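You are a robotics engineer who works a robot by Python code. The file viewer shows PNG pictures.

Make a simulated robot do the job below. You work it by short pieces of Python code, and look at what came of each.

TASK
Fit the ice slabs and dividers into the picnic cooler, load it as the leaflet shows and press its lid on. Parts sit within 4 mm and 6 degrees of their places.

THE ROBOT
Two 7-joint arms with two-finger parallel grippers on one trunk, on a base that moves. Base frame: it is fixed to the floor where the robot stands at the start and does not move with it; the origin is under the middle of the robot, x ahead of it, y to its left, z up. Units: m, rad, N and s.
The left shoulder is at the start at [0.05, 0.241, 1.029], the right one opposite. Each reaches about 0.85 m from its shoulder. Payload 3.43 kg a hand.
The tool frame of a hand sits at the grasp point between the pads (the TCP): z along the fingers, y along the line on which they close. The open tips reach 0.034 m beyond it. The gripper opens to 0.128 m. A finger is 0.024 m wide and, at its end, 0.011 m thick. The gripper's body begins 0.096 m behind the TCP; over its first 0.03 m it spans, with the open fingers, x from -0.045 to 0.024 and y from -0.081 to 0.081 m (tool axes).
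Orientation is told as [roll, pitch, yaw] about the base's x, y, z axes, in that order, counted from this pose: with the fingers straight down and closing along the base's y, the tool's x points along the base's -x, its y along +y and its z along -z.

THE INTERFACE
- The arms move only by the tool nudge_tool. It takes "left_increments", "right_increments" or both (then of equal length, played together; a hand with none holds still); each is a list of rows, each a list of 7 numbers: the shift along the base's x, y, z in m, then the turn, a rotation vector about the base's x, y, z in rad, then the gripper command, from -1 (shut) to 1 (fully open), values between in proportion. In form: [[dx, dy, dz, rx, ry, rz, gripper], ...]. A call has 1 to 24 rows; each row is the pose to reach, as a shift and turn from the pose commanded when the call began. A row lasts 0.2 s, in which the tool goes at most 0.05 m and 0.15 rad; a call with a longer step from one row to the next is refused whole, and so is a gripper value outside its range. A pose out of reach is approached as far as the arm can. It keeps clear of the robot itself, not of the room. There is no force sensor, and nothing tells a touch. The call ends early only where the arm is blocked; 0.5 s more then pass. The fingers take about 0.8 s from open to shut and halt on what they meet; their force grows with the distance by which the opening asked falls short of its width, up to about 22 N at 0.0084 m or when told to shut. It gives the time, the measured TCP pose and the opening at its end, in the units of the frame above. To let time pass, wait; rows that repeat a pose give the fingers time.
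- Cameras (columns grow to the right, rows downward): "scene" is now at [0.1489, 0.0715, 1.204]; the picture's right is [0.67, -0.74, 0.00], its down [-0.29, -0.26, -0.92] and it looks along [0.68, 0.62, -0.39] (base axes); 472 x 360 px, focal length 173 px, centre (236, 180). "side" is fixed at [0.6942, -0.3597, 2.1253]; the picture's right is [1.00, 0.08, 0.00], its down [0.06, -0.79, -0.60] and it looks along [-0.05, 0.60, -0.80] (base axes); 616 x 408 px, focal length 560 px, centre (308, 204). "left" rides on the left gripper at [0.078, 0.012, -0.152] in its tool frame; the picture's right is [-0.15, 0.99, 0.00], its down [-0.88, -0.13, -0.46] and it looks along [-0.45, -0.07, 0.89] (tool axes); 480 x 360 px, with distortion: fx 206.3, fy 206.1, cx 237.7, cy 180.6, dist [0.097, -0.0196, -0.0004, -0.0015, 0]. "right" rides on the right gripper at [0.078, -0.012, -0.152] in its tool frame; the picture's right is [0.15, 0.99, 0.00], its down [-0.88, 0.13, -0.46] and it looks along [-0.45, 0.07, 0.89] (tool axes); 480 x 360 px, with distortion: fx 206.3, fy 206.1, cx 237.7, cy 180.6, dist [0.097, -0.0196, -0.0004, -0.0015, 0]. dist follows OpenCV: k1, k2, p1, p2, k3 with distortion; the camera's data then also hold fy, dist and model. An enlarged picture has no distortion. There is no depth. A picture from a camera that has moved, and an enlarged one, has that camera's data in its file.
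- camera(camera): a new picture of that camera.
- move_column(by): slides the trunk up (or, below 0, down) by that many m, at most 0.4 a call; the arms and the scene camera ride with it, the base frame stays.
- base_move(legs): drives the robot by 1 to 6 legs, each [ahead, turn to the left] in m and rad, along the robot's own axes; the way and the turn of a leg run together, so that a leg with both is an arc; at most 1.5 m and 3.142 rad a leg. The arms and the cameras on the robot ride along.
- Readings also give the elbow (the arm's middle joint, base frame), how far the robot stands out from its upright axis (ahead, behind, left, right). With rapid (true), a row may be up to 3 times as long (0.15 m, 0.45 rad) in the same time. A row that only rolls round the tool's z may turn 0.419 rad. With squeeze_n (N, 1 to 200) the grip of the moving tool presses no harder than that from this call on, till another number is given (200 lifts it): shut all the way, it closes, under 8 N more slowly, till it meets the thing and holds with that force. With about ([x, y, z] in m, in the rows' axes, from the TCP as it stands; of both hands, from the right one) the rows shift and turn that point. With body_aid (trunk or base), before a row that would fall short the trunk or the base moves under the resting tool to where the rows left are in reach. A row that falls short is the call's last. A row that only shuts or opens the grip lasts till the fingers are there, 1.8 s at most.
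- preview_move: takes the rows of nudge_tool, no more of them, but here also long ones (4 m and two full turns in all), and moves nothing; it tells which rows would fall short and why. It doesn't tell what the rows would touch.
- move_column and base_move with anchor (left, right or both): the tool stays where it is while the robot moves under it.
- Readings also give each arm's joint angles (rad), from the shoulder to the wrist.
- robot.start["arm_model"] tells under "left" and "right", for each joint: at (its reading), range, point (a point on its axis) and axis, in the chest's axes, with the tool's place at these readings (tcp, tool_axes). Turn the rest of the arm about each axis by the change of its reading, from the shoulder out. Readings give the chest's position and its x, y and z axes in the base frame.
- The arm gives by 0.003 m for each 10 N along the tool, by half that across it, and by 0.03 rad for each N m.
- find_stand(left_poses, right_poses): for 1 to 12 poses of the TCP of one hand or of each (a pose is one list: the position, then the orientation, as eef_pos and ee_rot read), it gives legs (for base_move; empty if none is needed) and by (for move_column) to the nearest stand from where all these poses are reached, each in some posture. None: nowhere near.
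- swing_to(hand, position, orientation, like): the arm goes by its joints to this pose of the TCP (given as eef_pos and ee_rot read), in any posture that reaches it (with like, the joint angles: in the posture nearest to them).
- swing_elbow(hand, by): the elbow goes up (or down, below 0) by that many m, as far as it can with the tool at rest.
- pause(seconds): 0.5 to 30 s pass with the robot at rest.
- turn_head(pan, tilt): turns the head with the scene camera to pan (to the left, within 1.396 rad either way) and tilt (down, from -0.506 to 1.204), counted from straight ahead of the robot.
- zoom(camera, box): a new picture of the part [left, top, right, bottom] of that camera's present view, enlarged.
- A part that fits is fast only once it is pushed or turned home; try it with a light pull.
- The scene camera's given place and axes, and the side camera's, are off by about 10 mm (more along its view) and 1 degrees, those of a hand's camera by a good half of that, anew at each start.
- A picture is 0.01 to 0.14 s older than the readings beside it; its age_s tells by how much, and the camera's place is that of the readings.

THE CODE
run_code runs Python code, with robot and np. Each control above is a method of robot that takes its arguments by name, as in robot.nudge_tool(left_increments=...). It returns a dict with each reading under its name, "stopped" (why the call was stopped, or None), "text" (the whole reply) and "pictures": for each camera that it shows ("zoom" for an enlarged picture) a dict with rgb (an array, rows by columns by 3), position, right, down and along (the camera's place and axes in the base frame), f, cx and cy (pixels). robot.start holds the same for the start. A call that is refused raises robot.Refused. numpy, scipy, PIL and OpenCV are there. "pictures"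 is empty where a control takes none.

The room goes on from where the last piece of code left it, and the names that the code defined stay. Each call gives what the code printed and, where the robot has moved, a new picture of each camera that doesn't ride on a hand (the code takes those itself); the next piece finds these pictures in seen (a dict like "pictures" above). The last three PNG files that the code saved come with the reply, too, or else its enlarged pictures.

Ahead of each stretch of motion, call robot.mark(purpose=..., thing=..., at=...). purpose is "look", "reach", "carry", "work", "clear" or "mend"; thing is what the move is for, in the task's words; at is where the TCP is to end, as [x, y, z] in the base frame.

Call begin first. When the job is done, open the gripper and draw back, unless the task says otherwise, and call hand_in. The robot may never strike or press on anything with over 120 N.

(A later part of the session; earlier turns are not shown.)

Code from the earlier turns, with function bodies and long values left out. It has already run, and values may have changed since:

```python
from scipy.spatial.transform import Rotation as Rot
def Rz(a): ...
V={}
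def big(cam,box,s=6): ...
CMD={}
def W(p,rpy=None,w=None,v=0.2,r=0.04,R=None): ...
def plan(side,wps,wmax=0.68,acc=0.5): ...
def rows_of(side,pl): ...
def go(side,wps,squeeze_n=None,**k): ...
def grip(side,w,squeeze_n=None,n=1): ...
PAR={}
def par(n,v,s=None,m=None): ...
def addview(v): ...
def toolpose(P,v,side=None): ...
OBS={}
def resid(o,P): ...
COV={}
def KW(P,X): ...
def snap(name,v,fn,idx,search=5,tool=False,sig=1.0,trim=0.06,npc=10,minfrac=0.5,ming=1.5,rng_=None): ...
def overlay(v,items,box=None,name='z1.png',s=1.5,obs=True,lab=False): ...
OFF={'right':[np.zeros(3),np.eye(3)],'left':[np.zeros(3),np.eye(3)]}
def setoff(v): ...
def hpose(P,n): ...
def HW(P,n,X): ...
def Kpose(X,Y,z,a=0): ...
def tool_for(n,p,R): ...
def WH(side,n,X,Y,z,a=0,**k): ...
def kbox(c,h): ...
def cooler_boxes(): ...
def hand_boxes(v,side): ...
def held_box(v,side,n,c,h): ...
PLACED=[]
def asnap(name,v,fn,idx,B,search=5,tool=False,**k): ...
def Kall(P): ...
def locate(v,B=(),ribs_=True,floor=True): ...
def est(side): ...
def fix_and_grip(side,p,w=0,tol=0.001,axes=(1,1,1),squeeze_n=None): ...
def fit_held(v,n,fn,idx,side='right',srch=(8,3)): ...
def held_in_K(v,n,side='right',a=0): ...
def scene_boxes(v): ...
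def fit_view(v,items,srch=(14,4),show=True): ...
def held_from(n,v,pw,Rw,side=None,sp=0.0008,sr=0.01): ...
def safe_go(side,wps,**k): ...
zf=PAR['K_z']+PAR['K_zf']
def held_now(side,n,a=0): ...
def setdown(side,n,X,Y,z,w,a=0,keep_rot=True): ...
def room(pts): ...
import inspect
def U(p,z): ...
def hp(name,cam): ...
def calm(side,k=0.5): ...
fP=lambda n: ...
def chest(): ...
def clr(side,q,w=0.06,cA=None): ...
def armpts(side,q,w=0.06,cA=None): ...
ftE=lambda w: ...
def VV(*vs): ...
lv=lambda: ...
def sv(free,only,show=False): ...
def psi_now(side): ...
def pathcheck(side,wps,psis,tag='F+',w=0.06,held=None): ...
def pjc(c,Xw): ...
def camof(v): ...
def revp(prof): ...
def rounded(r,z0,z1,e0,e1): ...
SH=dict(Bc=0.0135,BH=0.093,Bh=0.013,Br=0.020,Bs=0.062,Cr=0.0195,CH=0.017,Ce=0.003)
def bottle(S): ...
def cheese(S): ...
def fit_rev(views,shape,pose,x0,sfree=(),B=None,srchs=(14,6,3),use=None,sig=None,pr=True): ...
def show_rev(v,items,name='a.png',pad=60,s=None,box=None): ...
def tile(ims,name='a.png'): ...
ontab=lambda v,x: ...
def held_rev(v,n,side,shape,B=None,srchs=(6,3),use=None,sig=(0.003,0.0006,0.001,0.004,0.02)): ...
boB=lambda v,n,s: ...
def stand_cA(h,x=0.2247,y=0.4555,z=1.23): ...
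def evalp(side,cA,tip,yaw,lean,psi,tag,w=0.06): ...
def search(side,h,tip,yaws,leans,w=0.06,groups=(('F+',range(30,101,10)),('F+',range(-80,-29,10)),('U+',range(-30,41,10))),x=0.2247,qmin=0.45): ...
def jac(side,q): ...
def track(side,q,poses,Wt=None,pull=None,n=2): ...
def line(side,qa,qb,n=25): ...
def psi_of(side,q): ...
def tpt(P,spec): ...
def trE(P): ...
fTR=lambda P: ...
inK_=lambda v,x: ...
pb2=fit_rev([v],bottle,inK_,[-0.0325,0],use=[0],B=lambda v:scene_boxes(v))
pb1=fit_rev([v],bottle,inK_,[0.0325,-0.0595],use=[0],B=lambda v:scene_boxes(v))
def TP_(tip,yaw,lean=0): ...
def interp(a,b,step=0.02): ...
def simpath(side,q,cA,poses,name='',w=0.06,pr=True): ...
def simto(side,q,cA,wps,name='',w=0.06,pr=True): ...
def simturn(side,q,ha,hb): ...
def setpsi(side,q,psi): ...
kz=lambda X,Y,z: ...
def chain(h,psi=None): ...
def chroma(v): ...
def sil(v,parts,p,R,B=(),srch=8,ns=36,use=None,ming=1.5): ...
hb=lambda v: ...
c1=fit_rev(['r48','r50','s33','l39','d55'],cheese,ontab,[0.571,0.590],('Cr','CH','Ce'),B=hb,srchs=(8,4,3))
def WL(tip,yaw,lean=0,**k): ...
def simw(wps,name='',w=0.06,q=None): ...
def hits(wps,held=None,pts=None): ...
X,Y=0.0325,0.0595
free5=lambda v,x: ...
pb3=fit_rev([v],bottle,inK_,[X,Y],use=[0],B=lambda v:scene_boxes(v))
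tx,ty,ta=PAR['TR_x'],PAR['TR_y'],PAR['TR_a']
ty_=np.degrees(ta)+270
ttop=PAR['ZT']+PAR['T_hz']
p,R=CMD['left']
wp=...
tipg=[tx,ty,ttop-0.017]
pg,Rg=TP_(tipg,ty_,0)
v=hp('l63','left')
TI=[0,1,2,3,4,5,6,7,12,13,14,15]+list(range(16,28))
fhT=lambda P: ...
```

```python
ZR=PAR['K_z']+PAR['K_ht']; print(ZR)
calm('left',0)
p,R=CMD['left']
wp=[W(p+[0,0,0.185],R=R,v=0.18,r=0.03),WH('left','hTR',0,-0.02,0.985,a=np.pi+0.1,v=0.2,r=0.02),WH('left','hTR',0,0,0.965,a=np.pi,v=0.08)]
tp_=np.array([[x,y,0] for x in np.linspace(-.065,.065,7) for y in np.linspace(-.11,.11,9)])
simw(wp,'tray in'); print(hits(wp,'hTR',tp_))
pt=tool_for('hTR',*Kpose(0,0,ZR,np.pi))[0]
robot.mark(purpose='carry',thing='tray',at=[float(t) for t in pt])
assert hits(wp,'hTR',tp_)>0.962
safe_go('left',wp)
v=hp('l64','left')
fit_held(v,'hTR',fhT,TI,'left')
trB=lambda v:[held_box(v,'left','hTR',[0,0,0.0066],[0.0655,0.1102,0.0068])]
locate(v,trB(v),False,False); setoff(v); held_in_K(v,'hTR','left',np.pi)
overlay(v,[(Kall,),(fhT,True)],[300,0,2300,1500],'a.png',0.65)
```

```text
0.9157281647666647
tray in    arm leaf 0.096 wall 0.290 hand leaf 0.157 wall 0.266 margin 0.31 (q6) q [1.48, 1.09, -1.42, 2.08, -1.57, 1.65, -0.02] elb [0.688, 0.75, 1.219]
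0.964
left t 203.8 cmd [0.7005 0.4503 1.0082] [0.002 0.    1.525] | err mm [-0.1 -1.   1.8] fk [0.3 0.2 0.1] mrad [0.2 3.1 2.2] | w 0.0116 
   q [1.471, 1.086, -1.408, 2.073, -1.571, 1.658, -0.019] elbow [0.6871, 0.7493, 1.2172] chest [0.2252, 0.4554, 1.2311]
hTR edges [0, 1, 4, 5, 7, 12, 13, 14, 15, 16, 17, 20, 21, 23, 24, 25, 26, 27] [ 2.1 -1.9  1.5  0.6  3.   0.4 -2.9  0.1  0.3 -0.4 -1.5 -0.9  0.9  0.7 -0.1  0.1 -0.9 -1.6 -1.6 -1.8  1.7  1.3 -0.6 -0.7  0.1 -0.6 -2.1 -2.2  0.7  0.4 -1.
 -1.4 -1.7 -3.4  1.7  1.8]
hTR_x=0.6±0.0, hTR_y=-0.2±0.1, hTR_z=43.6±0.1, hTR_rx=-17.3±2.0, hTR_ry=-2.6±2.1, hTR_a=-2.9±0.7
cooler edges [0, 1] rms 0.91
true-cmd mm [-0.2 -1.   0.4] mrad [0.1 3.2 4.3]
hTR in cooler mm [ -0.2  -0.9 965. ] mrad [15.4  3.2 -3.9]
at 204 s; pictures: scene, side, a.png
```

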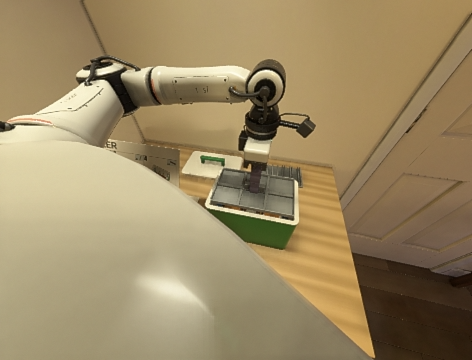

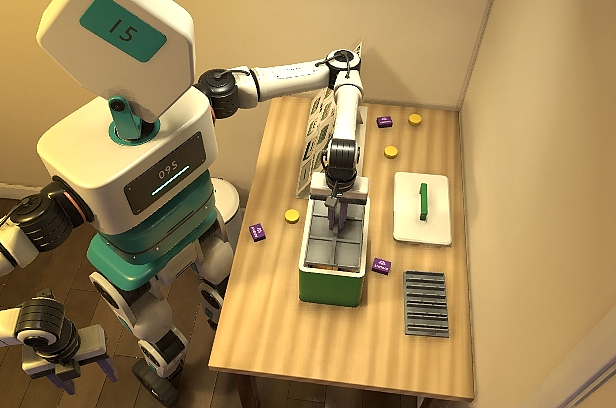

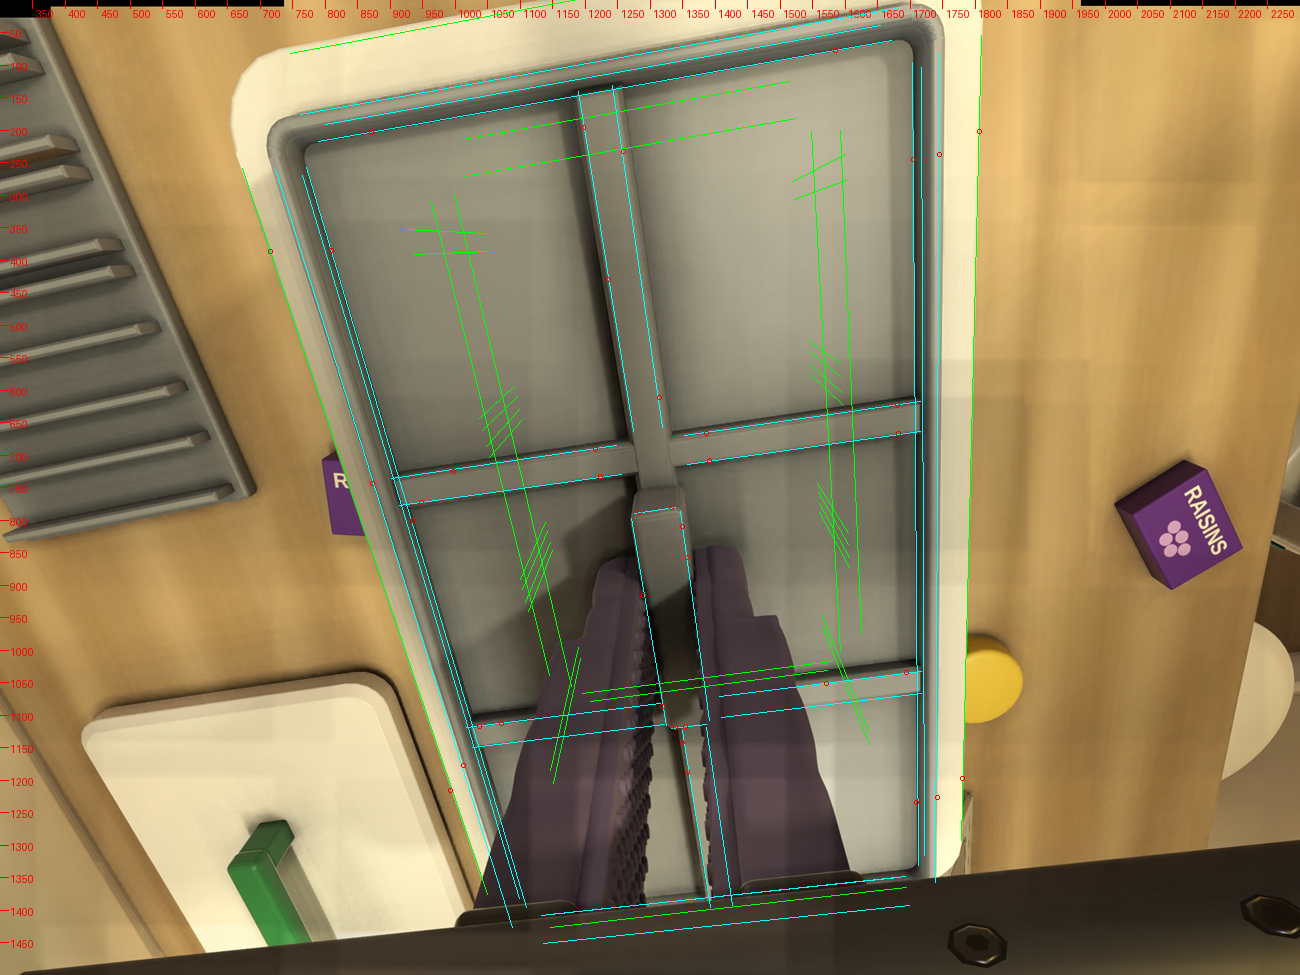

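```python
V['s64']=big('scene',[190,150,320,260]); addview('s64')
V['d64']=big('side',[285,185,385,315]); addview('d64')
Bq=trB('l64')+hand_boxes('l64','left')
locate('s64',Bq,False,False)
snap('K2@l64','l64',Kall,[2],8,rng_={2:(0.45,1.0)}) 
print(OBS.get('K2@l64',{}).get('uv'), np.round(resid(OBS['K2@l64'],PAR),1) if 'K2@l64' in OBS else None)
tp,tR=toolpose(PAR,'l64','left')
fwT=lambda P:HW(P,'hTR',trE(P))@toolpose(P,'l64','left')[1].T+toolpose(P,'l64','left')[0]
overlay('s64',[(Kall,),(fwT,)],[50,50,740,520],'a.png',1.7,obs=False)
overlay('d64',[(lambda P:Kall(P)[:4],),(lambda P:fwT(P)[[0,1,2,3,10]],)],[40,20,560,620],'b.png',1.7,obs=False)
```

```text
cooler edges [0, 2, 3] rms 0.27
None None
at 204 s; pictures: a.png, b.png
```

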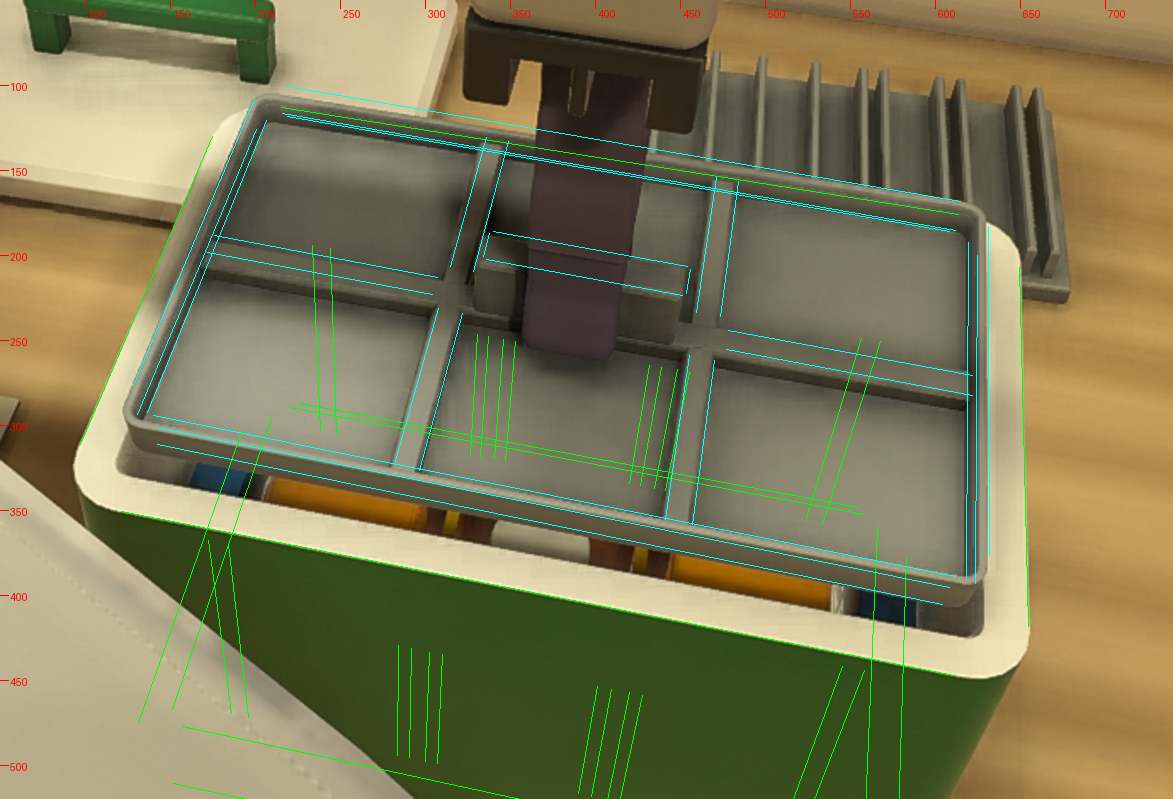

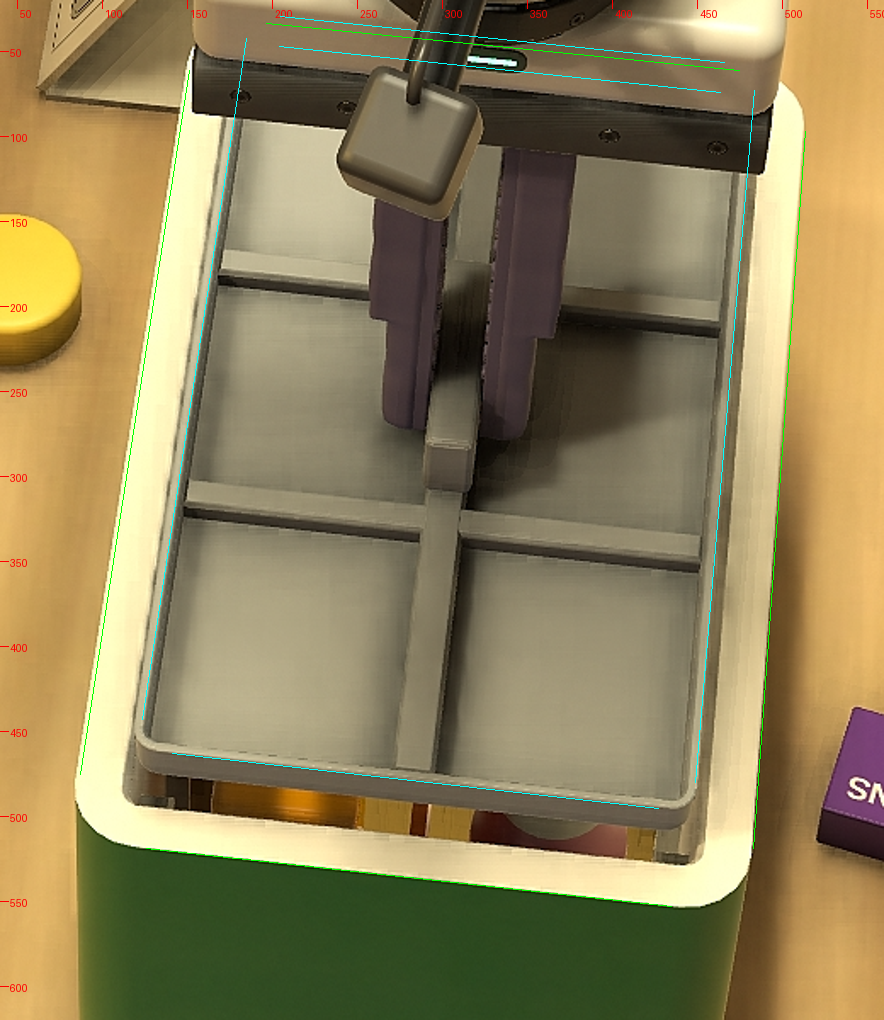

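```python
def freeK(n,X,Y,z,a=0):
    for k,x in zip(('x','y','z','rx','ry','a'),(X,Y,z,0,0,a)): par(n+'_'+k,x,0.02 if len(k)==1 and k!='a' else 0.05)
def KF(P,n,Xo):
    R=Rot.from_rotvec([P[n+'_rx'],P[n+'_ry'],0]).as_matrix()@Rz(P[n+'_a'])
    return KW(P,np.array(Xo,float)@R.T+[P[n+'_x'],P[n+'_y'],P[n+'_z']-P['K_z']])
F6=lambda n:[n+'_'+k for k in ('x','y','z','rx','ry','a')]
freeK('fT',0,0,0.9645,np.pi); ffT=lambda P:KF(P,'fT',trE(P))
def fit_tray(vl,vs,idl,ids,srchs=(6,3)):
    for k in list(OBS):
        if k.startswith('hTR@') or k.startswith('fT@'): OBS.pop(k)
    Bh=hand_boxes(vl,'left')
    for srch in srchs:
        asnap('fT@'+vl,vl,ffT,idl,Bh+cooler_boxes(),srch); asnap('fT@'+vs,vs,ffT,ids,Bh+cooler_boxes(),srch)
        nm=[k for k in OBS if k.endswith('@'+vl) or k.endswith('@'+vs)]
        sv(F6('fT')+VV(vl,vs),nm)
    for k in nm: print(k,OBS[k].get('idx'),np.round(resid(OBS[k],PAR),1).tolist())
    print({k:(round(float(PAR[k])*1e3,1),round(float(COV[k])*1e3,1)) for k in F6('fT')})
    pw=KF(PAR,'fT',[[0,0,0]])[0]; Rw=Rz(PAR['K_a'])@Rot.from_rotvec([PAR['fT_rx'],PAR['fT_ry'],0]).as_matrix()@Rz(PAR['fT_a'])
    return pw,Rw
pw,Rw=fit_tray('l64','s64',[0,1,3,4,5,7,12,13,15]+list(range(16,28)),[0,2,3,4,6,7,9])
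overlay('s64',[(lambda P:Kall(P)[:4],),(ffT,)],[50,50,740,520],'a.png',1.7,obs=False)
overlay('d64',[(lambda P:Kall(P)[:4],),(lambda P:ffT(P)[[0,1,2,3,11]],)],[40,300,560,620],'b.png',1.7,obs=False)
```

```text
K@l64 [0 1] [-0.7, 0.1, -0.5, 1.2]
K@s64 [0 2 3] [0.9, 0.6, -0.0, -0.2, 0.3, 0.0]
fT@l64 [ 0  3  4  5 12 13 15 16 20 21 24 25 26 27] [-1.9, -1.8, 0.4, 0.1, 1.9, 1.2, 0.8, 1.4, -1.8, -2.0, 1.5, 1.6, -0.4, -1.1, -2.1, -2.1, 0.2, 0.0, -0.6, -1.3, -1.0, -0.5, 1.1, 0.3, 0.1, -0.2, -0.2, -0.7]
fT@s64 [0 2 3 4 6 7 9] [-0.1, -0.4, 1.0, 0.8, -0.6, -1.4, 0.8, 0.5, 0.0, 0.1, 0.0, -0.0, 1.2, 0.4]
{'fT_x': (-0.1, 0.1), 'fT_y': (0.1, 0.3), 'fT_z': (963.6, 0.2), 'fT_rx': (0.9, 2.3), 'fT_ry': (3.6, 2.4), 'fT_a': (3138.5, 1.2)}
at 204 s; pictures: a.png, b.png
```

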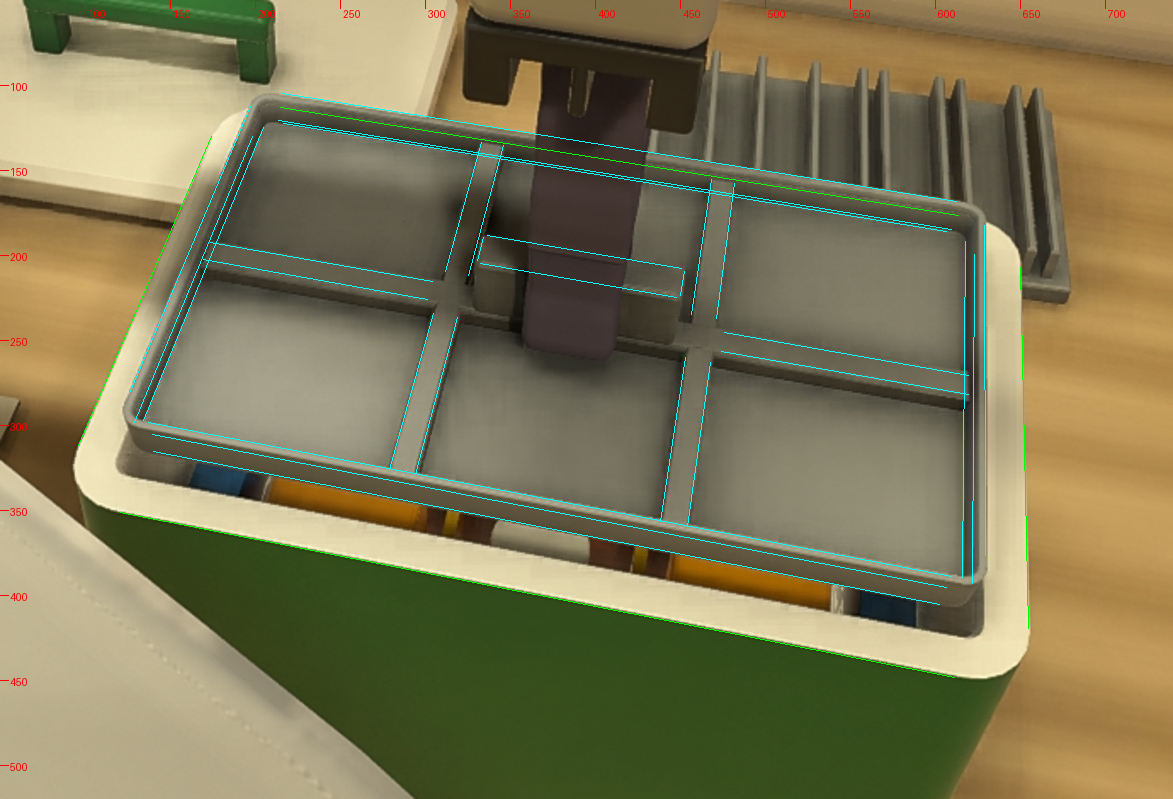

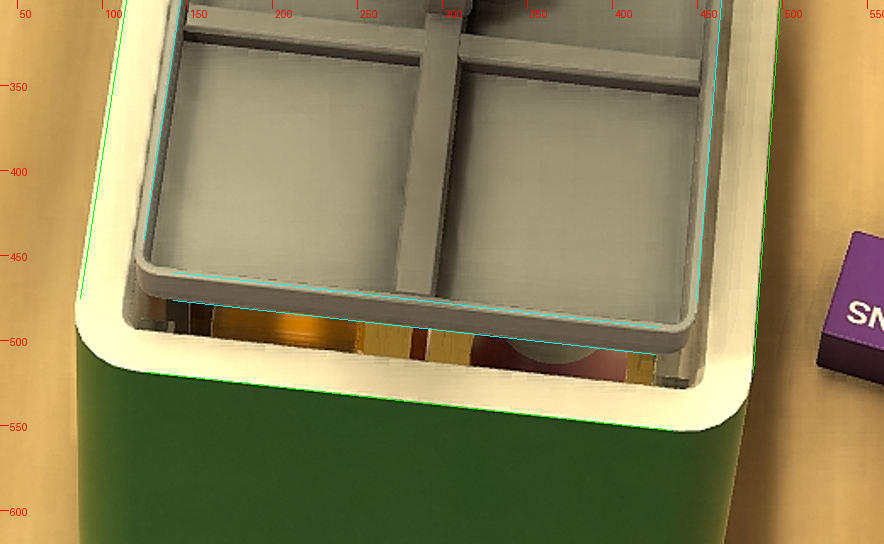

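```python
held_from('hTR','l64',pw,Rw); setoff('l64'); held_in_K('l64','hTR','left',np.pi)
safe_go('left',[WH('left','hTR',0,0,0.945,a=np.pi,v=0.035)])
v=hp('l65','left'); V['s65']=big('scene',[190,150,320,260]); addview('s65')
Bq=trB(v)+hand_boxes(v,'left')
locate(v,trB(v),False,False); locate('s65',Bq,False,False)
PAR['fT_z']=0.945
pw,Rw=fit_tray(v,'s65',[0,1,3,4,5,7,12,13,15]+list(range(16,28)),[0,2,3,4,6,7])
overlay('s65',[(lambda P:Kall(P)[:4],),(ffT,)],[50,50,740,520],'a.png',1.4,obs=False)
```

```text
true-cmd mm [-0.3 -1.1  0.4] mrad [0.  2.9 4.6]
hTR in cooler mm [ -0.4   0.1 963.6] mrad [ 0.9  3.6 -3.1]
left t 204.9 cmd [0.7007 0.4503 0.9896] [-0.002  0.001  1.528] | err mm [-0.8 -1.8  0. ] fk [ 0.9 -0.8 -1.1] mrad [ 3.9 -2.5  3.2] | w 0.0116 
   q [1.433, 1.082, -1.431, 2.073, -1.621, 1.62, -0.016] elbow [0.6874, 0.7492, 1.2108] chest [0.2252, 0.4555, 1.2311]
cooler edges [0, 1] rms 0.23
cooler edges [0, 1, 2, 3] rms 0.28
K@l65 [0 1] [-0.4, -0.1, 0.5, -0.0]
K@s65 [0 1 2 3] [-0.3, -0.7, -0.1, -0.0, 0.3, -0.0, -0.2, 0.3]
fT@l65 [ 0  1  3  7 12 13 19 20 21 23 24 25 26] [0.4, -1.0, 0.3, 0.3, 0.0, -0.4, 1.8, 0.8, -0.2, -1.2, -0.7, -0.1, -1.1, -1.0, -0.4, -0.4, 0.7, 0.2, -3.0, -2.7, -0.1, 0.4, 0.5, -0.5, 1.0, 0.9]
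fT@s65 [0 2 3 4 6 7] [0.6, 0.5, 0.2, 0.5, 1.7, 1.2, -1.6, -2.2, -0.2, -0.1, -1.9, -2.6]
{'fT_x': (-0.1, 0.1), 'fT_y': (0.2, 0.3), 'fT_z': (942.6, 0.2), 'fT_rx': (5.7, 2.6), 'fT_ry': (-9.4, 2.5), 'fT_a': (3139.1, 1.1)}
at 205 s; pictures: scene, side, a.png
```

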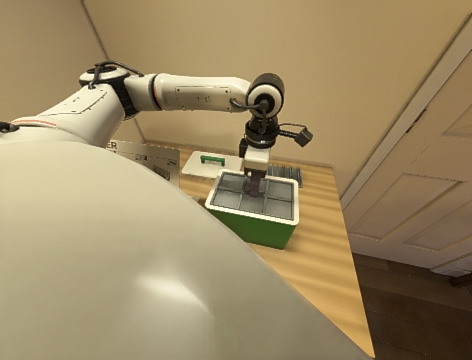

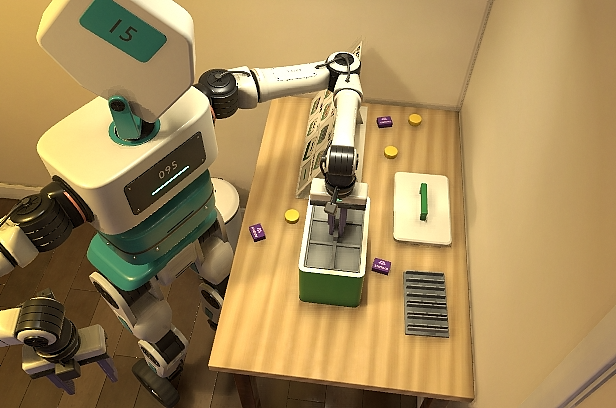

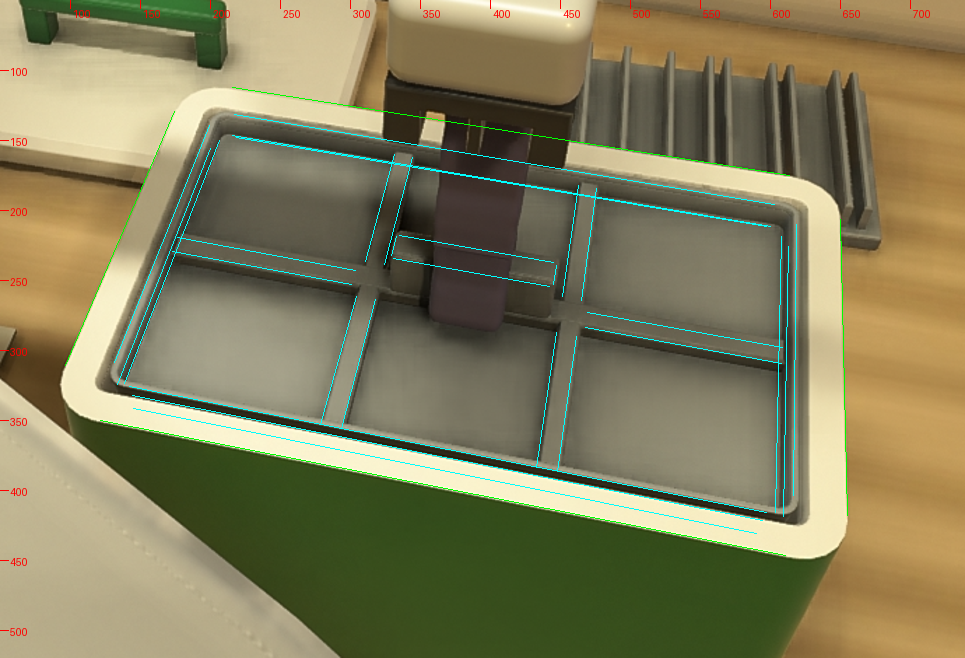

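```python
p,R=CMD['left']
go('left',[W(p+[0,0,-0.0285],R=R,v=0.05)])
grip('left',0.032)
v=hp('l66','left'); V['s66']=big('scene',[190,150,320,260]); addview('s66')
locate(v,trB(v),False,False); locate('s66',trB(v)+hand_boxes(v,'left'),False,False)
PAR['fT_z']=0.917;PAR['fT_rx']=PAR['fT_ry']=0
pw,Rw=fit_tray(v,'s66',[0,1,3,4,5,7,12,13,15]+list(range(16,28)),[0,2,3,4,6,7]+list(range(16,28)))
overlay('s66',[(lambda P:Kall(P)[:4],),(ffT,)],[50,50,740,520],'a.png',1.4,obs=False)
overlay(v,[(lambda P:Kall(P)[:4],),(ffT,)],[300,0,2300,1500],'b.png',0.5,obs=False)
```

```text
left t 206.0 cmd [0.7007 0.4503 0.9611] [-0.002  0.001  1.528] | err mm [-0.4 -0.4  2.3] fk [0.9 0.  1.1] mrad [ 2.  -0.4  3.2] | w 0.0117 
   q [1.408, 1.084, -1.492, 2.066, -1.669, 1.552, -0.021] elbow [0.687, 0.748, 1.2085] chest [0.2248, 0.4555, 1.2312]
left t 206.8 cmd [0.7007 0.4503 0.9611] [-0.002  0.001  1.528] | err mm [0.3 0.4 1.7] fk [ 1.  -0.3  0.6] mrad [2.  1.6 3.2] | w 0.0324 
   q [1.407, 1.084, -1.492, 2.066, -1.67, 1.55, -0.021] elbow [0.6845, 0.749, 1.21] chest [0.225, 0.4555, 1.2311]
cooler edges [0, 1] rms 0.3
cooler edges [0, 1, 2, 3] rms 0.26
K@l66 [0 1] [-0.6, -0.0, 0.7, 0.1]
K@s66 [0 1 2 3] [0.1, -0.2, -0.4, -0.5, -0.6, -0.6, 0.5, 0.9]
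fT@l66 [ 0  1  3  7 13 15 20 21 23 24 25 26 27] [-0.2, 0.4, -0.1, 0.7, 1.7, 1.8, -0.9, -0.4, -0.1, 0.7, -0.3, -0.2, 0.6, 1.9, 0.5, 0.3, 0.7, 0.5, -1.6, -0.7, 1.9, 2.6, 2.6, 2.7, -2.4, -1.3]
fT@s66 [ 0  2  3  4  6  7 18 19 20 21 22 23 24 25 26 27] [-2.1, -2.1, 1.3, 2.5, 0.3, -0.9, -0.9, -0.9, 0.1, 0.9, -0.3, -0.4, -1.2, -1.2, 0.1, -0.5, 1.4, 1.4, 0.9, 1.2, 0.5, 0.7, -1.2, -1.0, 0.8, 1.0, -0.8, -0.8, 0.4, -0.3, -0.3, 0.7]
{'fT_x': (-0.1, 0.1), 'fT_y': (0.3, 0.3), 'fT_z': (916.7, 0.2), 'fT_rx': (-2.1, 2.4), 'fT_ry': (-4.2, 2.8), 'fT_a': (3141.1, 1.1)}
at 207 s; pictures: scene, side, a.png, b.png
```

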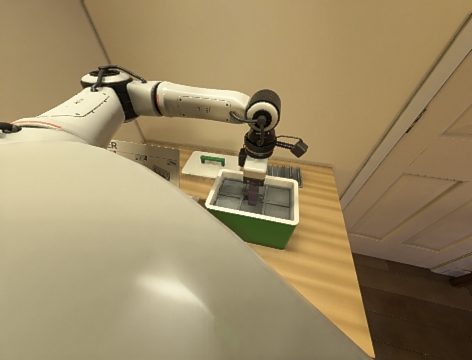

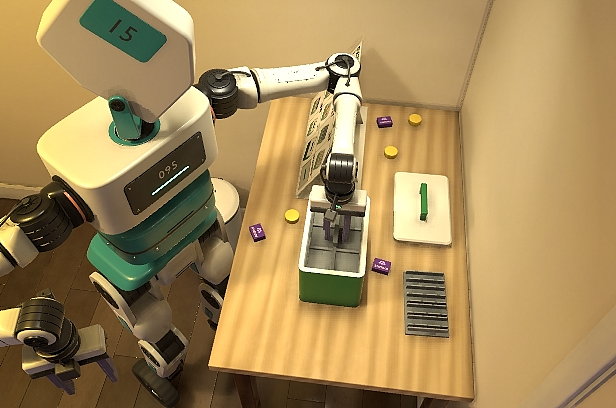

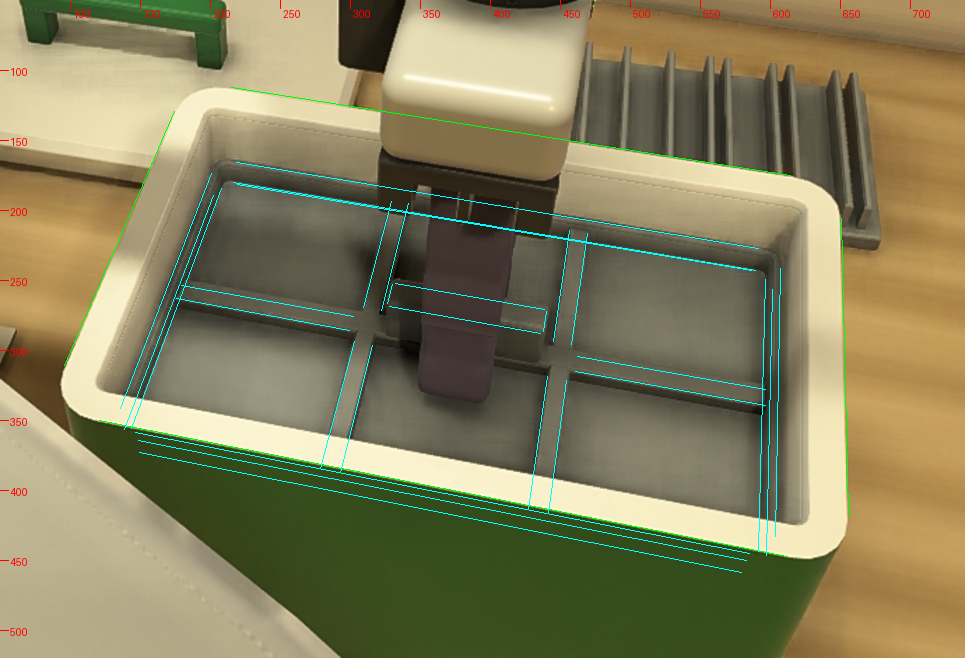

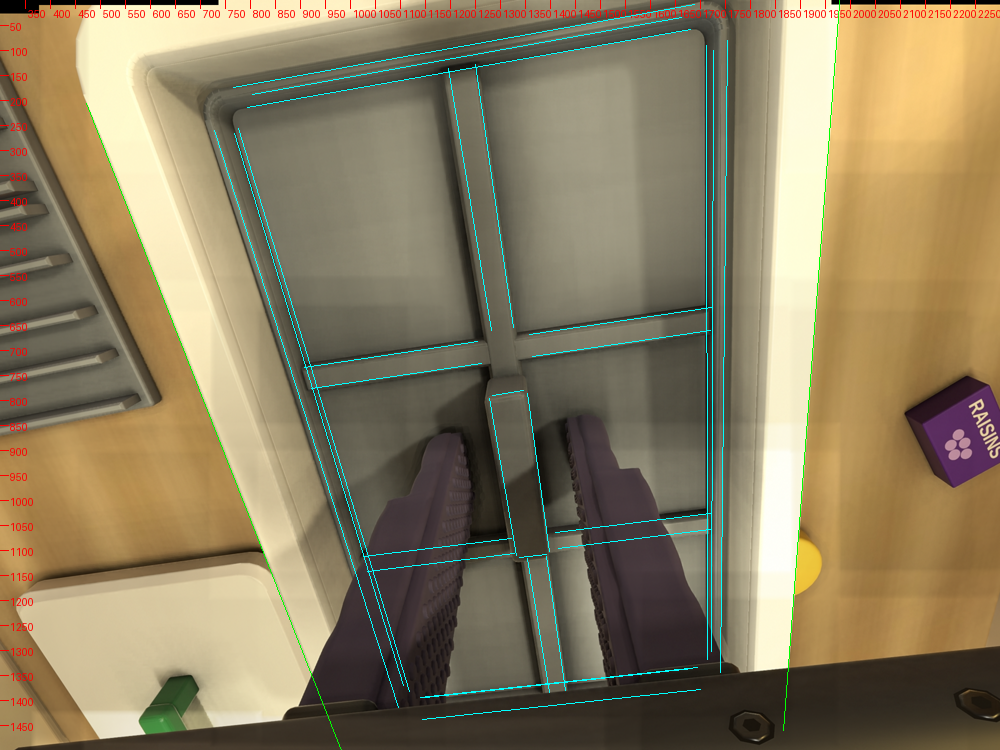

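```python
ZS=0.9167+PAR['T_f']
def grid(a,b,st=0.008):
    ax=[np.linspace(x,y,max(2,int(abs(y-x)/st)+2)) for x,y in zip(a,b)]; G=np.stack(np.meshgrid(*ax,indexing='ij'),-1).reshape(-1,3)
    return G[np.any(np.isclose(G,a)|np.isclose(G,b),1)]
def dense(w):
    P_=[grid((-0.045,-0.083,-0.16),(0.026,0.083,-0.096)),grid((-0.067,-0.022,-0.16),(-0.045,0.022,-0.108)),grid((0.06,-0.01,-0.195),(0.108,0.034,-0.138)),grid((0.026,-0.005,-0.195),(0.06,0.03,-0.16))]
    for s in (-1,1):
        P_.append(grid((-0.012,s*w/2,-0.004),(0.012,s*(w/2+0.012),0.034),0.004)); P_.append(grid((-0.014,s*w/2,-0.096),(0.014,s*(w/2+0.02),-0.004)))
    return np.vstack(P_)
def cdist(Pw):
    """distance to the cooler's walls (a hollow box), open at the top"""
    K_=(Pw-Kpose(0,0,0)[0])@Kpose(0,0,0)[1]; ax,ay=np.abs(K_[:,0]),np.abs(K_[:,1])
    out=np.hypot(np.maximum(ax-0.080,0),np.maximum(ay-0.125,0)); inn=np.maximum(np.minimum(0.0669-ax,0.1119-ay),0)
    return np.hypot(np.maximum(out,inn),np.maximum(K_[:,2]-0.956,0))
def cpath(wps,held=None,pts=None,w=None):
    o=[]
    for r in plan('left',wps):
        ww=w if w else max(0.0,(r[2]+1)/2*0.128); P_=dense(ww)
        if held: P_=np.vstack([P_,HW(PAR,held,pts)])
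        o.append(cdist(P_@r[1].T+r[0]).min())
    return np.round(np.array(o)*1e3).astype(int).tolist()
ctop=PAR['ZT']+SH['CH']
for yw in (165,178,190):
    for ln in (-4,-7,-10):
        p,R=TP_([c1[0],c1[1],0.8095],yw,ln); P_=dense(0.058)@R.T+p; o=evalp('left',chest(),[c1[0],c1[1],0.8095],yw,ln,70,'F+')
        print(yw,ln,'cooler',cdist(P_).min().round(3),'leaf',room(P_)[0].min().round(3),o['q'] if o else None)
p,R=CMD['left']; OFF['left']=[np.zeros(3),np.eye(3)]
wp=[W(p+[0,0,0.06],R=R,w=0.034,v=0.14,r=0.025),WL([0.585,0.53,0.985],170,-14,w=0.06,v=0.2,r=0.04),WL([0.570,0.575,0.88],178,-10,w=0.06,v=0.16,r=0.03),WL([c1[0],c1[1],ctop+0.014],178,-7,w=0.06,v=0.12)]
simw(wp,'C1'); print(cpath(wp))
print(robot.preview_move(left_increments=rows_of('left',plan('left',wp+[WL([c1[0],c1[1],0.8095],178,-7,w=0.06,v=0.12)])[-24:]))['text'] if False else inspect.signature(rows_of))
```

```text
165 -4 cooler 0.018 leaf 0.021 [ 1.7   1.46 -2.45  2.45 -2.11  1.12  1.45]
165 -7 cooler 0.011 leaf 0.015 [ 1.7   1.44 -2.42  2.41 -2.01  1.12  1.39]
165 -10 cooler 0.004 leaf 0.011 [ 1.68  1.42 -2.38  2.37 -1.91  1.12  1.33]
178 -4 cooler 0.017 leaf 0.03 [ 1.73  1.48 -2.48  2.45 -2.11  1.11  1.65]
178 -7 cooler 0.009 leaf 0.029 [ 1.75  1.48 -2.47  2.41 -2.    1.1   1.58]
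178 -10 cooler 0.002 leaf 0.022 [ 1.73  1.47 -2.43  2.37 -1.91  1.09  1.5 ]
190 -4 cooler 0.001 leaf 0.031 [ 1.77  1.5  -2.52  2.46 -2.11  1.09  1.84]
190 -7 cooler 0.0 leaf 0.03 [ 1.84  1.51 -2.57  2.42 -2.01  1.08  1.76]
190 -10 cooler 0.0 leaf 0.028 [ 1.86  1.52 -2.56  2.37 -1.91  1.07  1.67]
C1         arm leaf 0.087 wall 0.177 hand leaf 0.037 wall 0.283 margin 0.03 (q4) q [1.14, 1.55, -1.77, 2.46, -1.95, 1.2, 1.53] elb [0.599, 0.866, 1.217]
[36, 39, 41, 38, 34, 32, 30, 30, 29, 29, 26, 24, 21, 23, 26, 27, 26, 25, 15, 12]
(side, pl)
at 207 s; pictures: none, as the robot has not moved
```

```python
YW,LN=170,-6
wp=[W(p+[0,0,0.06],R=R,w=0.034,v=0.14,r=0.025),WL([0.588,0.525,0.985],165,-16,w=0.06,v=0.2,r=0.04),WL([0.570,0.572,0.885],YW,-13,w=0.06,v=0.16,r=0.03),WL([c1[0],c1[1],ctop+0.012],YW,LN-1.5,w=0.06,v=0.12)]
simw(wp,'C1'); print(cpath(wp))
w2=wp+[WL([c1[0],c1[1],0.8095],YW,LN,w=0.06,v=0.08)]; simw(w2,'C1 grasp'); print(cpath(w2)[-3:])
pl=plan('left',w2); tx_=robot.preview_move(left_increments=rows_of('left',pl[-24:]))['text']; print(len(pl),tx_)
robot.mark(purpose='reach',thing='cheese',at=[float(t) for t in TP_([c1[0],c1[1],0.8095],YW,LN)[0]])
if 'every row' in tx_:
    safe_go('left',wp)
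    v=hp('l67','left'); V['d67']=big('side',[230,170,350,290]); addview('d67')
    cc=fit_rev([v],cheese,ontab,c1,B=scene_boxes); setoff(v)
    tile([show_rev(v,[(cheese(SH),*ontab(v,cc))],None,pad=400),show_rev('d67',[(cheese(SH),*ontab(v,c1))],None,pad=250)])
```

```text
C1         arm leaf 0.087 wall 0.181 hand leaf 0.028 wall 0.283 margin 0.07 (q4) q [1.14, 1.52, -1.76, 2.44, -1.95, 1.22, 1.4] elb [0.605, 0.861, 1.214]
[36, 38, 41, 38, 34, 31, 30, 29, 29, 29, 25, 22, 19, 18, 20, 21, 26, 26, 12, 12]
C1 grasp   arm leaf 0.085 wall 0.182 hand leaf 0.022 wall 0.283 margin 0.07 (q4) q [1.1, 1.5, -1.8, 2.42, -2.05, 1.17, 1.45] elb [0.609, 0.857, 1.208]
[11, 12, 13]
21 every row is in reach
left t 211.3 cmd [0.5763 0.5897 0.8625] [ 0.    -0.131  2.967] | err mm [ 0.7  0.8 -0.1] fk [ 0.9 -0.5  1.8] mrad [0.9 5.  2.9] | w 0.0592 
   q [1.112, 1.532, -1.721, 2.442, -1.929, 1.227, 1.393] elbow [0.6048, 0.8625, 1.2117] chest [0.225, 0.4545, 1.2304]
Traceback (most recent call last):
  File "code135", line 11, in <module>
    cc=fit_rev([v],cheese,ontab,c1,B=scene_boxes); setoff(v)
  File "code101", line 56, in fit_rev
    s_=least_squares(f,x,loss='cauchy',f_scale=1.0,x_scale=1e-3); x=s_.x
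  File "code101", line 55, in f
    return np.r_[np.concatenate(r),(x-xi)/sig*0.8]
                 ~~~~~~~~~~~~~~^^^
ValueError: need at least one array to concatenate
at 211 s; pictures: scene, side, 2753_zoom.png, 2754_zoom.png, 2755_zoom.png
```

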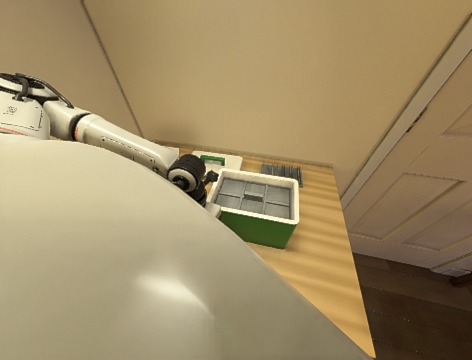

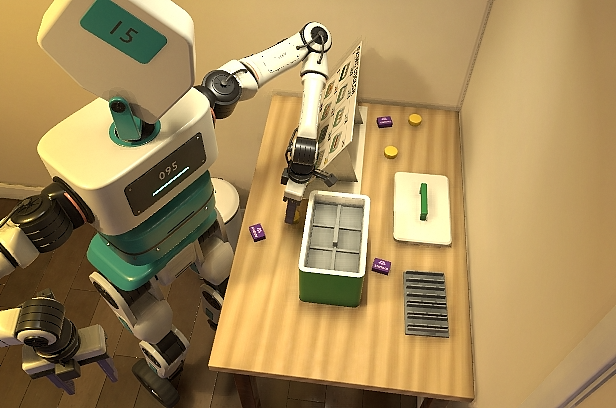

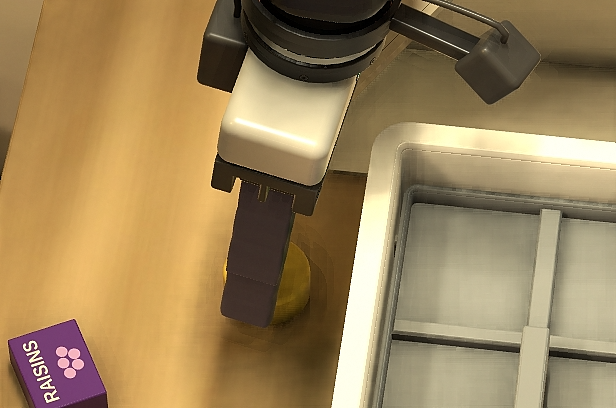

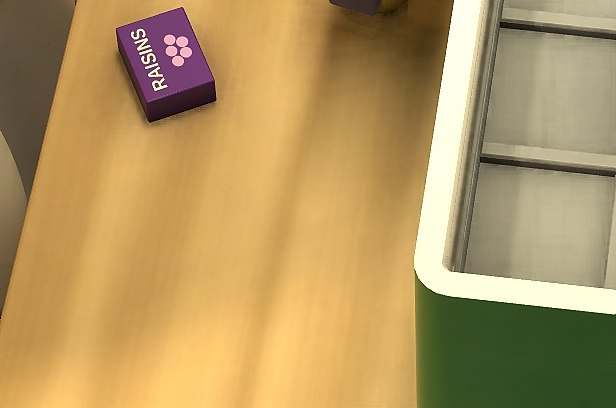

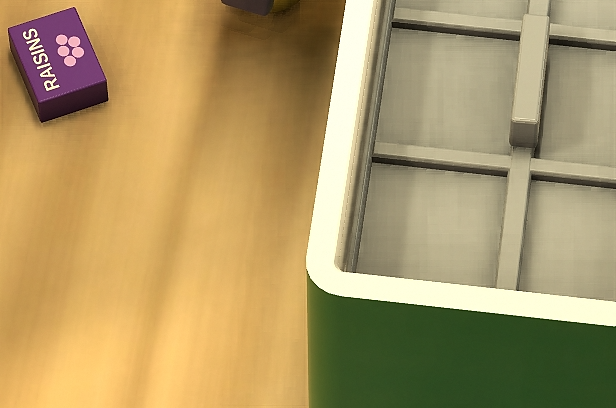

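```python
setoff(v)
tile([show_rev(v,[(cheese(SH),*ontab(v,c1))],None,pad=400),show_rev('d67',[(cheese(SH),*ontab(v,c1))],None,pad=120)])
```

```text
true-cmd mm [ 0.7  0.8 -0.1] mrad [0.9 5.  2.9]
at 211 s; pictures: a.png
```

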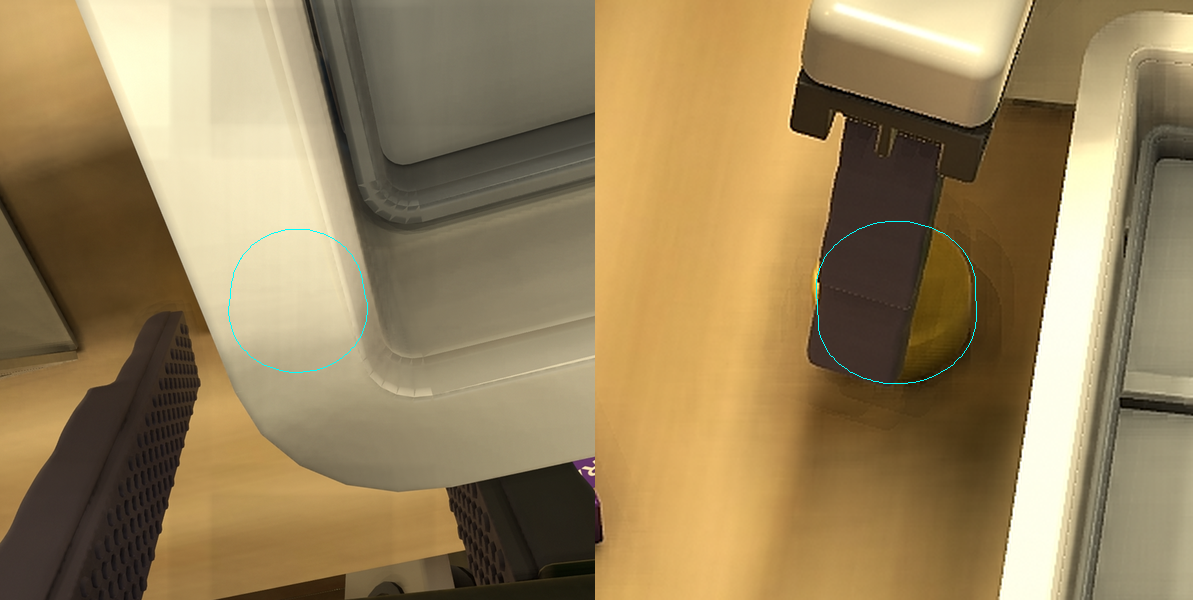

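```python
calm('left')
tipg=[c1[0]+0.0003,c1[1],0.8100]; pg,Rg=TP_(tipg,YW,LN)
wp=[WL(tipg,YW,LN,w=0.06,v=0.06)]; print(cpath(wp))
safe_go('left',wp)
fix_and_grip('left',pg,0,tol=0.0012,squeeze_n=10)
v=hp('l68','left'); V['d68']=big('side',[255,170,350,240]); addview('d68')
held_from('hC1',v,np.array([c1[0],c1[1],PAR['ZT']]),Rz(np.radians(YW))); print(hpose(PAR,'hC1'), est('left')[0]+0.034*est('left')[1][:,2])
show_rev('d68',[(cheese(SH),*ontab(v,c1))],pad=150)
X,Y=-0.0331,0.0717
calm('left',0)
wp=[WL([0.571,0.585,0.86],YW,-10,v=0.12,r=0.025),WL([0.578,0.535,0.975],175,-16,v=0.18,r=0.025),WH('left','hC1',X,Y,0.966,a=np.pi,v=0.14)]
cp_=cheese(SH)[0][::7]
simw(wp,'C1 in'); print(cpath(wp,'hC1',cp_,0.042))
```

```text
[12, 13, 14]
left t 212.3 cmd [0.5754 0.5892 0.8443] [-0.    -0.1    2.964] | err mm [-0.2  0.6  0.2] fk [-0.2 -0.2  1.8] mrad [-3.9  1.1  4.3] | w 0.0592 
   q [1.061, 1.508, -1.754, 2.435, -2.042, 1.176, 1.445] elbow [0.608, 0.861, 1.2075] chest [0.2248, 0.4546, 1.2304]
left over mm [ 0.5  0.4 -1.3]
left t 214.1 cmd [0.5759 0.5896 0.843 ] [-0.    -0.1    2.964] | err mm [ 0.3 -0.4 -0.2] fk [ 0.3 -0.5  1.7] mrad [-3.9  1.1  6.3] | w 0.0401 
   q [1.059, 1.504, -1.754, 2.429, -2.042, 1.175, 1.445] elbow [0.6042, 0.8589, 1.2046] chest [0.2249, 0.4547, 1.2304]
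(array([-0.0002,  0.    ,  0.0431]), array([[-0.995 , -0.0029, -0.0998],
       [-0.0033,  1.    ,  0.004 ],
       [ 0.0998,  0.0043, -0.995 ]])) [0.5728 0.5896 0.8097]
C1 in      arm leaf 0.088 wall 0.182 hand leaf 0.025 wall 0.269 margin 0.05 (q4) q [1.46, 1.34, -1.4, 2.21, -1.46, 1.65, 1.44] elb [0.647, 0.817, 1.224]
[12, 15, 26, 23, 26, 26, 9, 11, 12, 18]
at 214 s; pictures: scene, side, a.png
```

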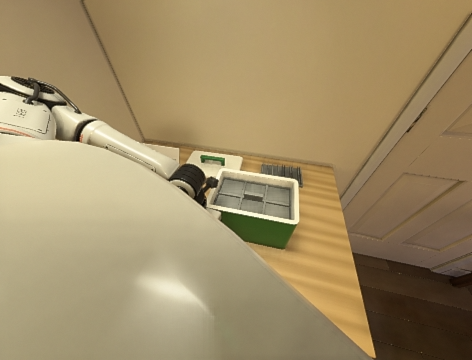

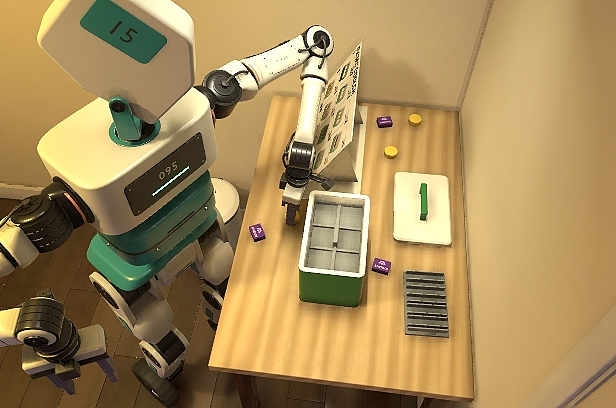

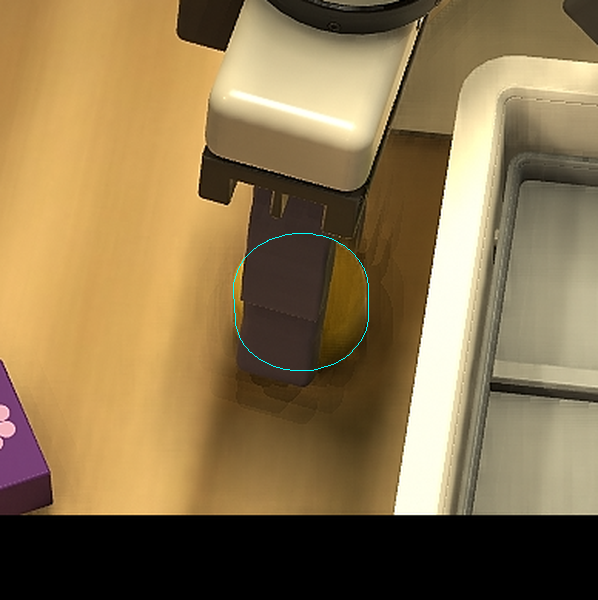

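```python
wp=[WL([0.571,0.585,0.86],YW,-10,v=0.12,r=0.025),WL([0.578,0.53,0.988],175,-16,v=0.18,r=0.025),WH('left','hC1',X,Y,0.968,a=np.pi,v=0.14)]
simw(wp,'C1 in'); print(cpath(wp,'hC1',cp_,0.042))
robot.mark(purpose='carry',thing='cheese',at=[float(t) for t in tool_for('hC1',*Kpose(X,Y,ZS,np.pi))[0]])
safe_go('left',wp)
v=hp('l69','left')
for k,x in zip(F6('fT'),(0,0.0002,0.9167,0,0,np.pi)): PAR[k]=x
trayB=lambda:[kbox([0,0,0.9167-PAR['K_z']+0.002],[0.065,0.1097,0.0015]),kbox([0,0,0.9167-PAR['K_z']+0.015],[0.0054,0.0274,0.014])]
SN=[]
def loc2(v,B=(),show=True):
    """view pose from the cooler's rim and the tray's ribs"""
    Bs=list(B)+hand_boxes(v,'left')+cooler_boxes()+trayB()+[f() for f in SN]
    for srch,idt in ((12,[]),(5,[0,1,2,3,4,5,6,7]+list(range(12,28))),(3,[0,1,2,3,4,5,6,7]+list(range(12,28)))):
        asnap('K@'+v,v,Kall,[0,1,2,3],Bs,srch)
        if idt: asnap('fT@'+v,v,ffT,idt,Bs,srch)
        nm=[k for k in ('K@'+v,'fT@'+v) if k in OBS]
        if nm: sv(VV(v),nm)
    if show: print([(k,OBS[k]['idx'].tolist(),np.sqrt(np.mean(resid(OBS[k],PAR)**2)).round(2)) for k in nm])
chB=lambda v,n:[held_box(v,'left',n,[0,0,0.0085],[0.021,0.021,0.0085])]
loc2(v,chB(v,'hC1')); setoff(v)
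pR=held_rev(v,'hC1','left',cheese,srchs=(12,6,3),sig=(0.003,0.001,0.0005,0.02,0.03)); held_in_K(v,'hC1','left',np.pi)
im=show_rev(v,[(cheese(SH),*pR)],None,pad=120)
overlay(v,[(lambda P:Kall(P)[:4],),(ffT,)],[600,100,2400,1400],'b.png',0.5); im.save('a.png')
```

```text
C1 in      arm leaf 0.087 wall 0.182 hand leaf 0.025 wall 0.269 margin 0.05 (q4) q [1.46, 1.34, -1.39, 2.21, -1.45, 1.65, 1.44] elb [0.647, 0.817, 1.224]
[12, 14, 26, 24, 25, 27, 27, 18, 17, 15, 19]
left t 216.8 cmd [0.6744 0.5214 1.0119] [ 0.005 -0.095  3.105] | err mm [-0.4  0.3  1.7] fk [1.  0.8 1.8] mrad [-1.1  6.1  4.2] | w 0.0399 
   q [1.47, 1.342, -1.403, 2.197, -1.447, 1.648, 1.438] elbow [0.6461, 0.8152, 1.228] chest [0.2248, 0.4562, 1.2328]
[('K@l69', [0, 1, 2, 3], np.float64(0.59)), ('fT@l69', [0, 1, 2, 3, 5, 7, 12, 13, 14, 15, 18, 19, 20, 21, 22, 23, 24, 26, 27], np.float64(1.7))]
true-cmd mm [ 0.5 -0.4  0.5] mrad [-0.1  6.   5.1]
fit [ 0.9 -0.  43.4 15.5 -1.6] n [28] median px 0.05
hC1 in cooler mm [-31.5  70.2 969.2] mrad [-16.5   2.6   2.2]
at 217 s; pictures: scene, side, b.png, a.png
```

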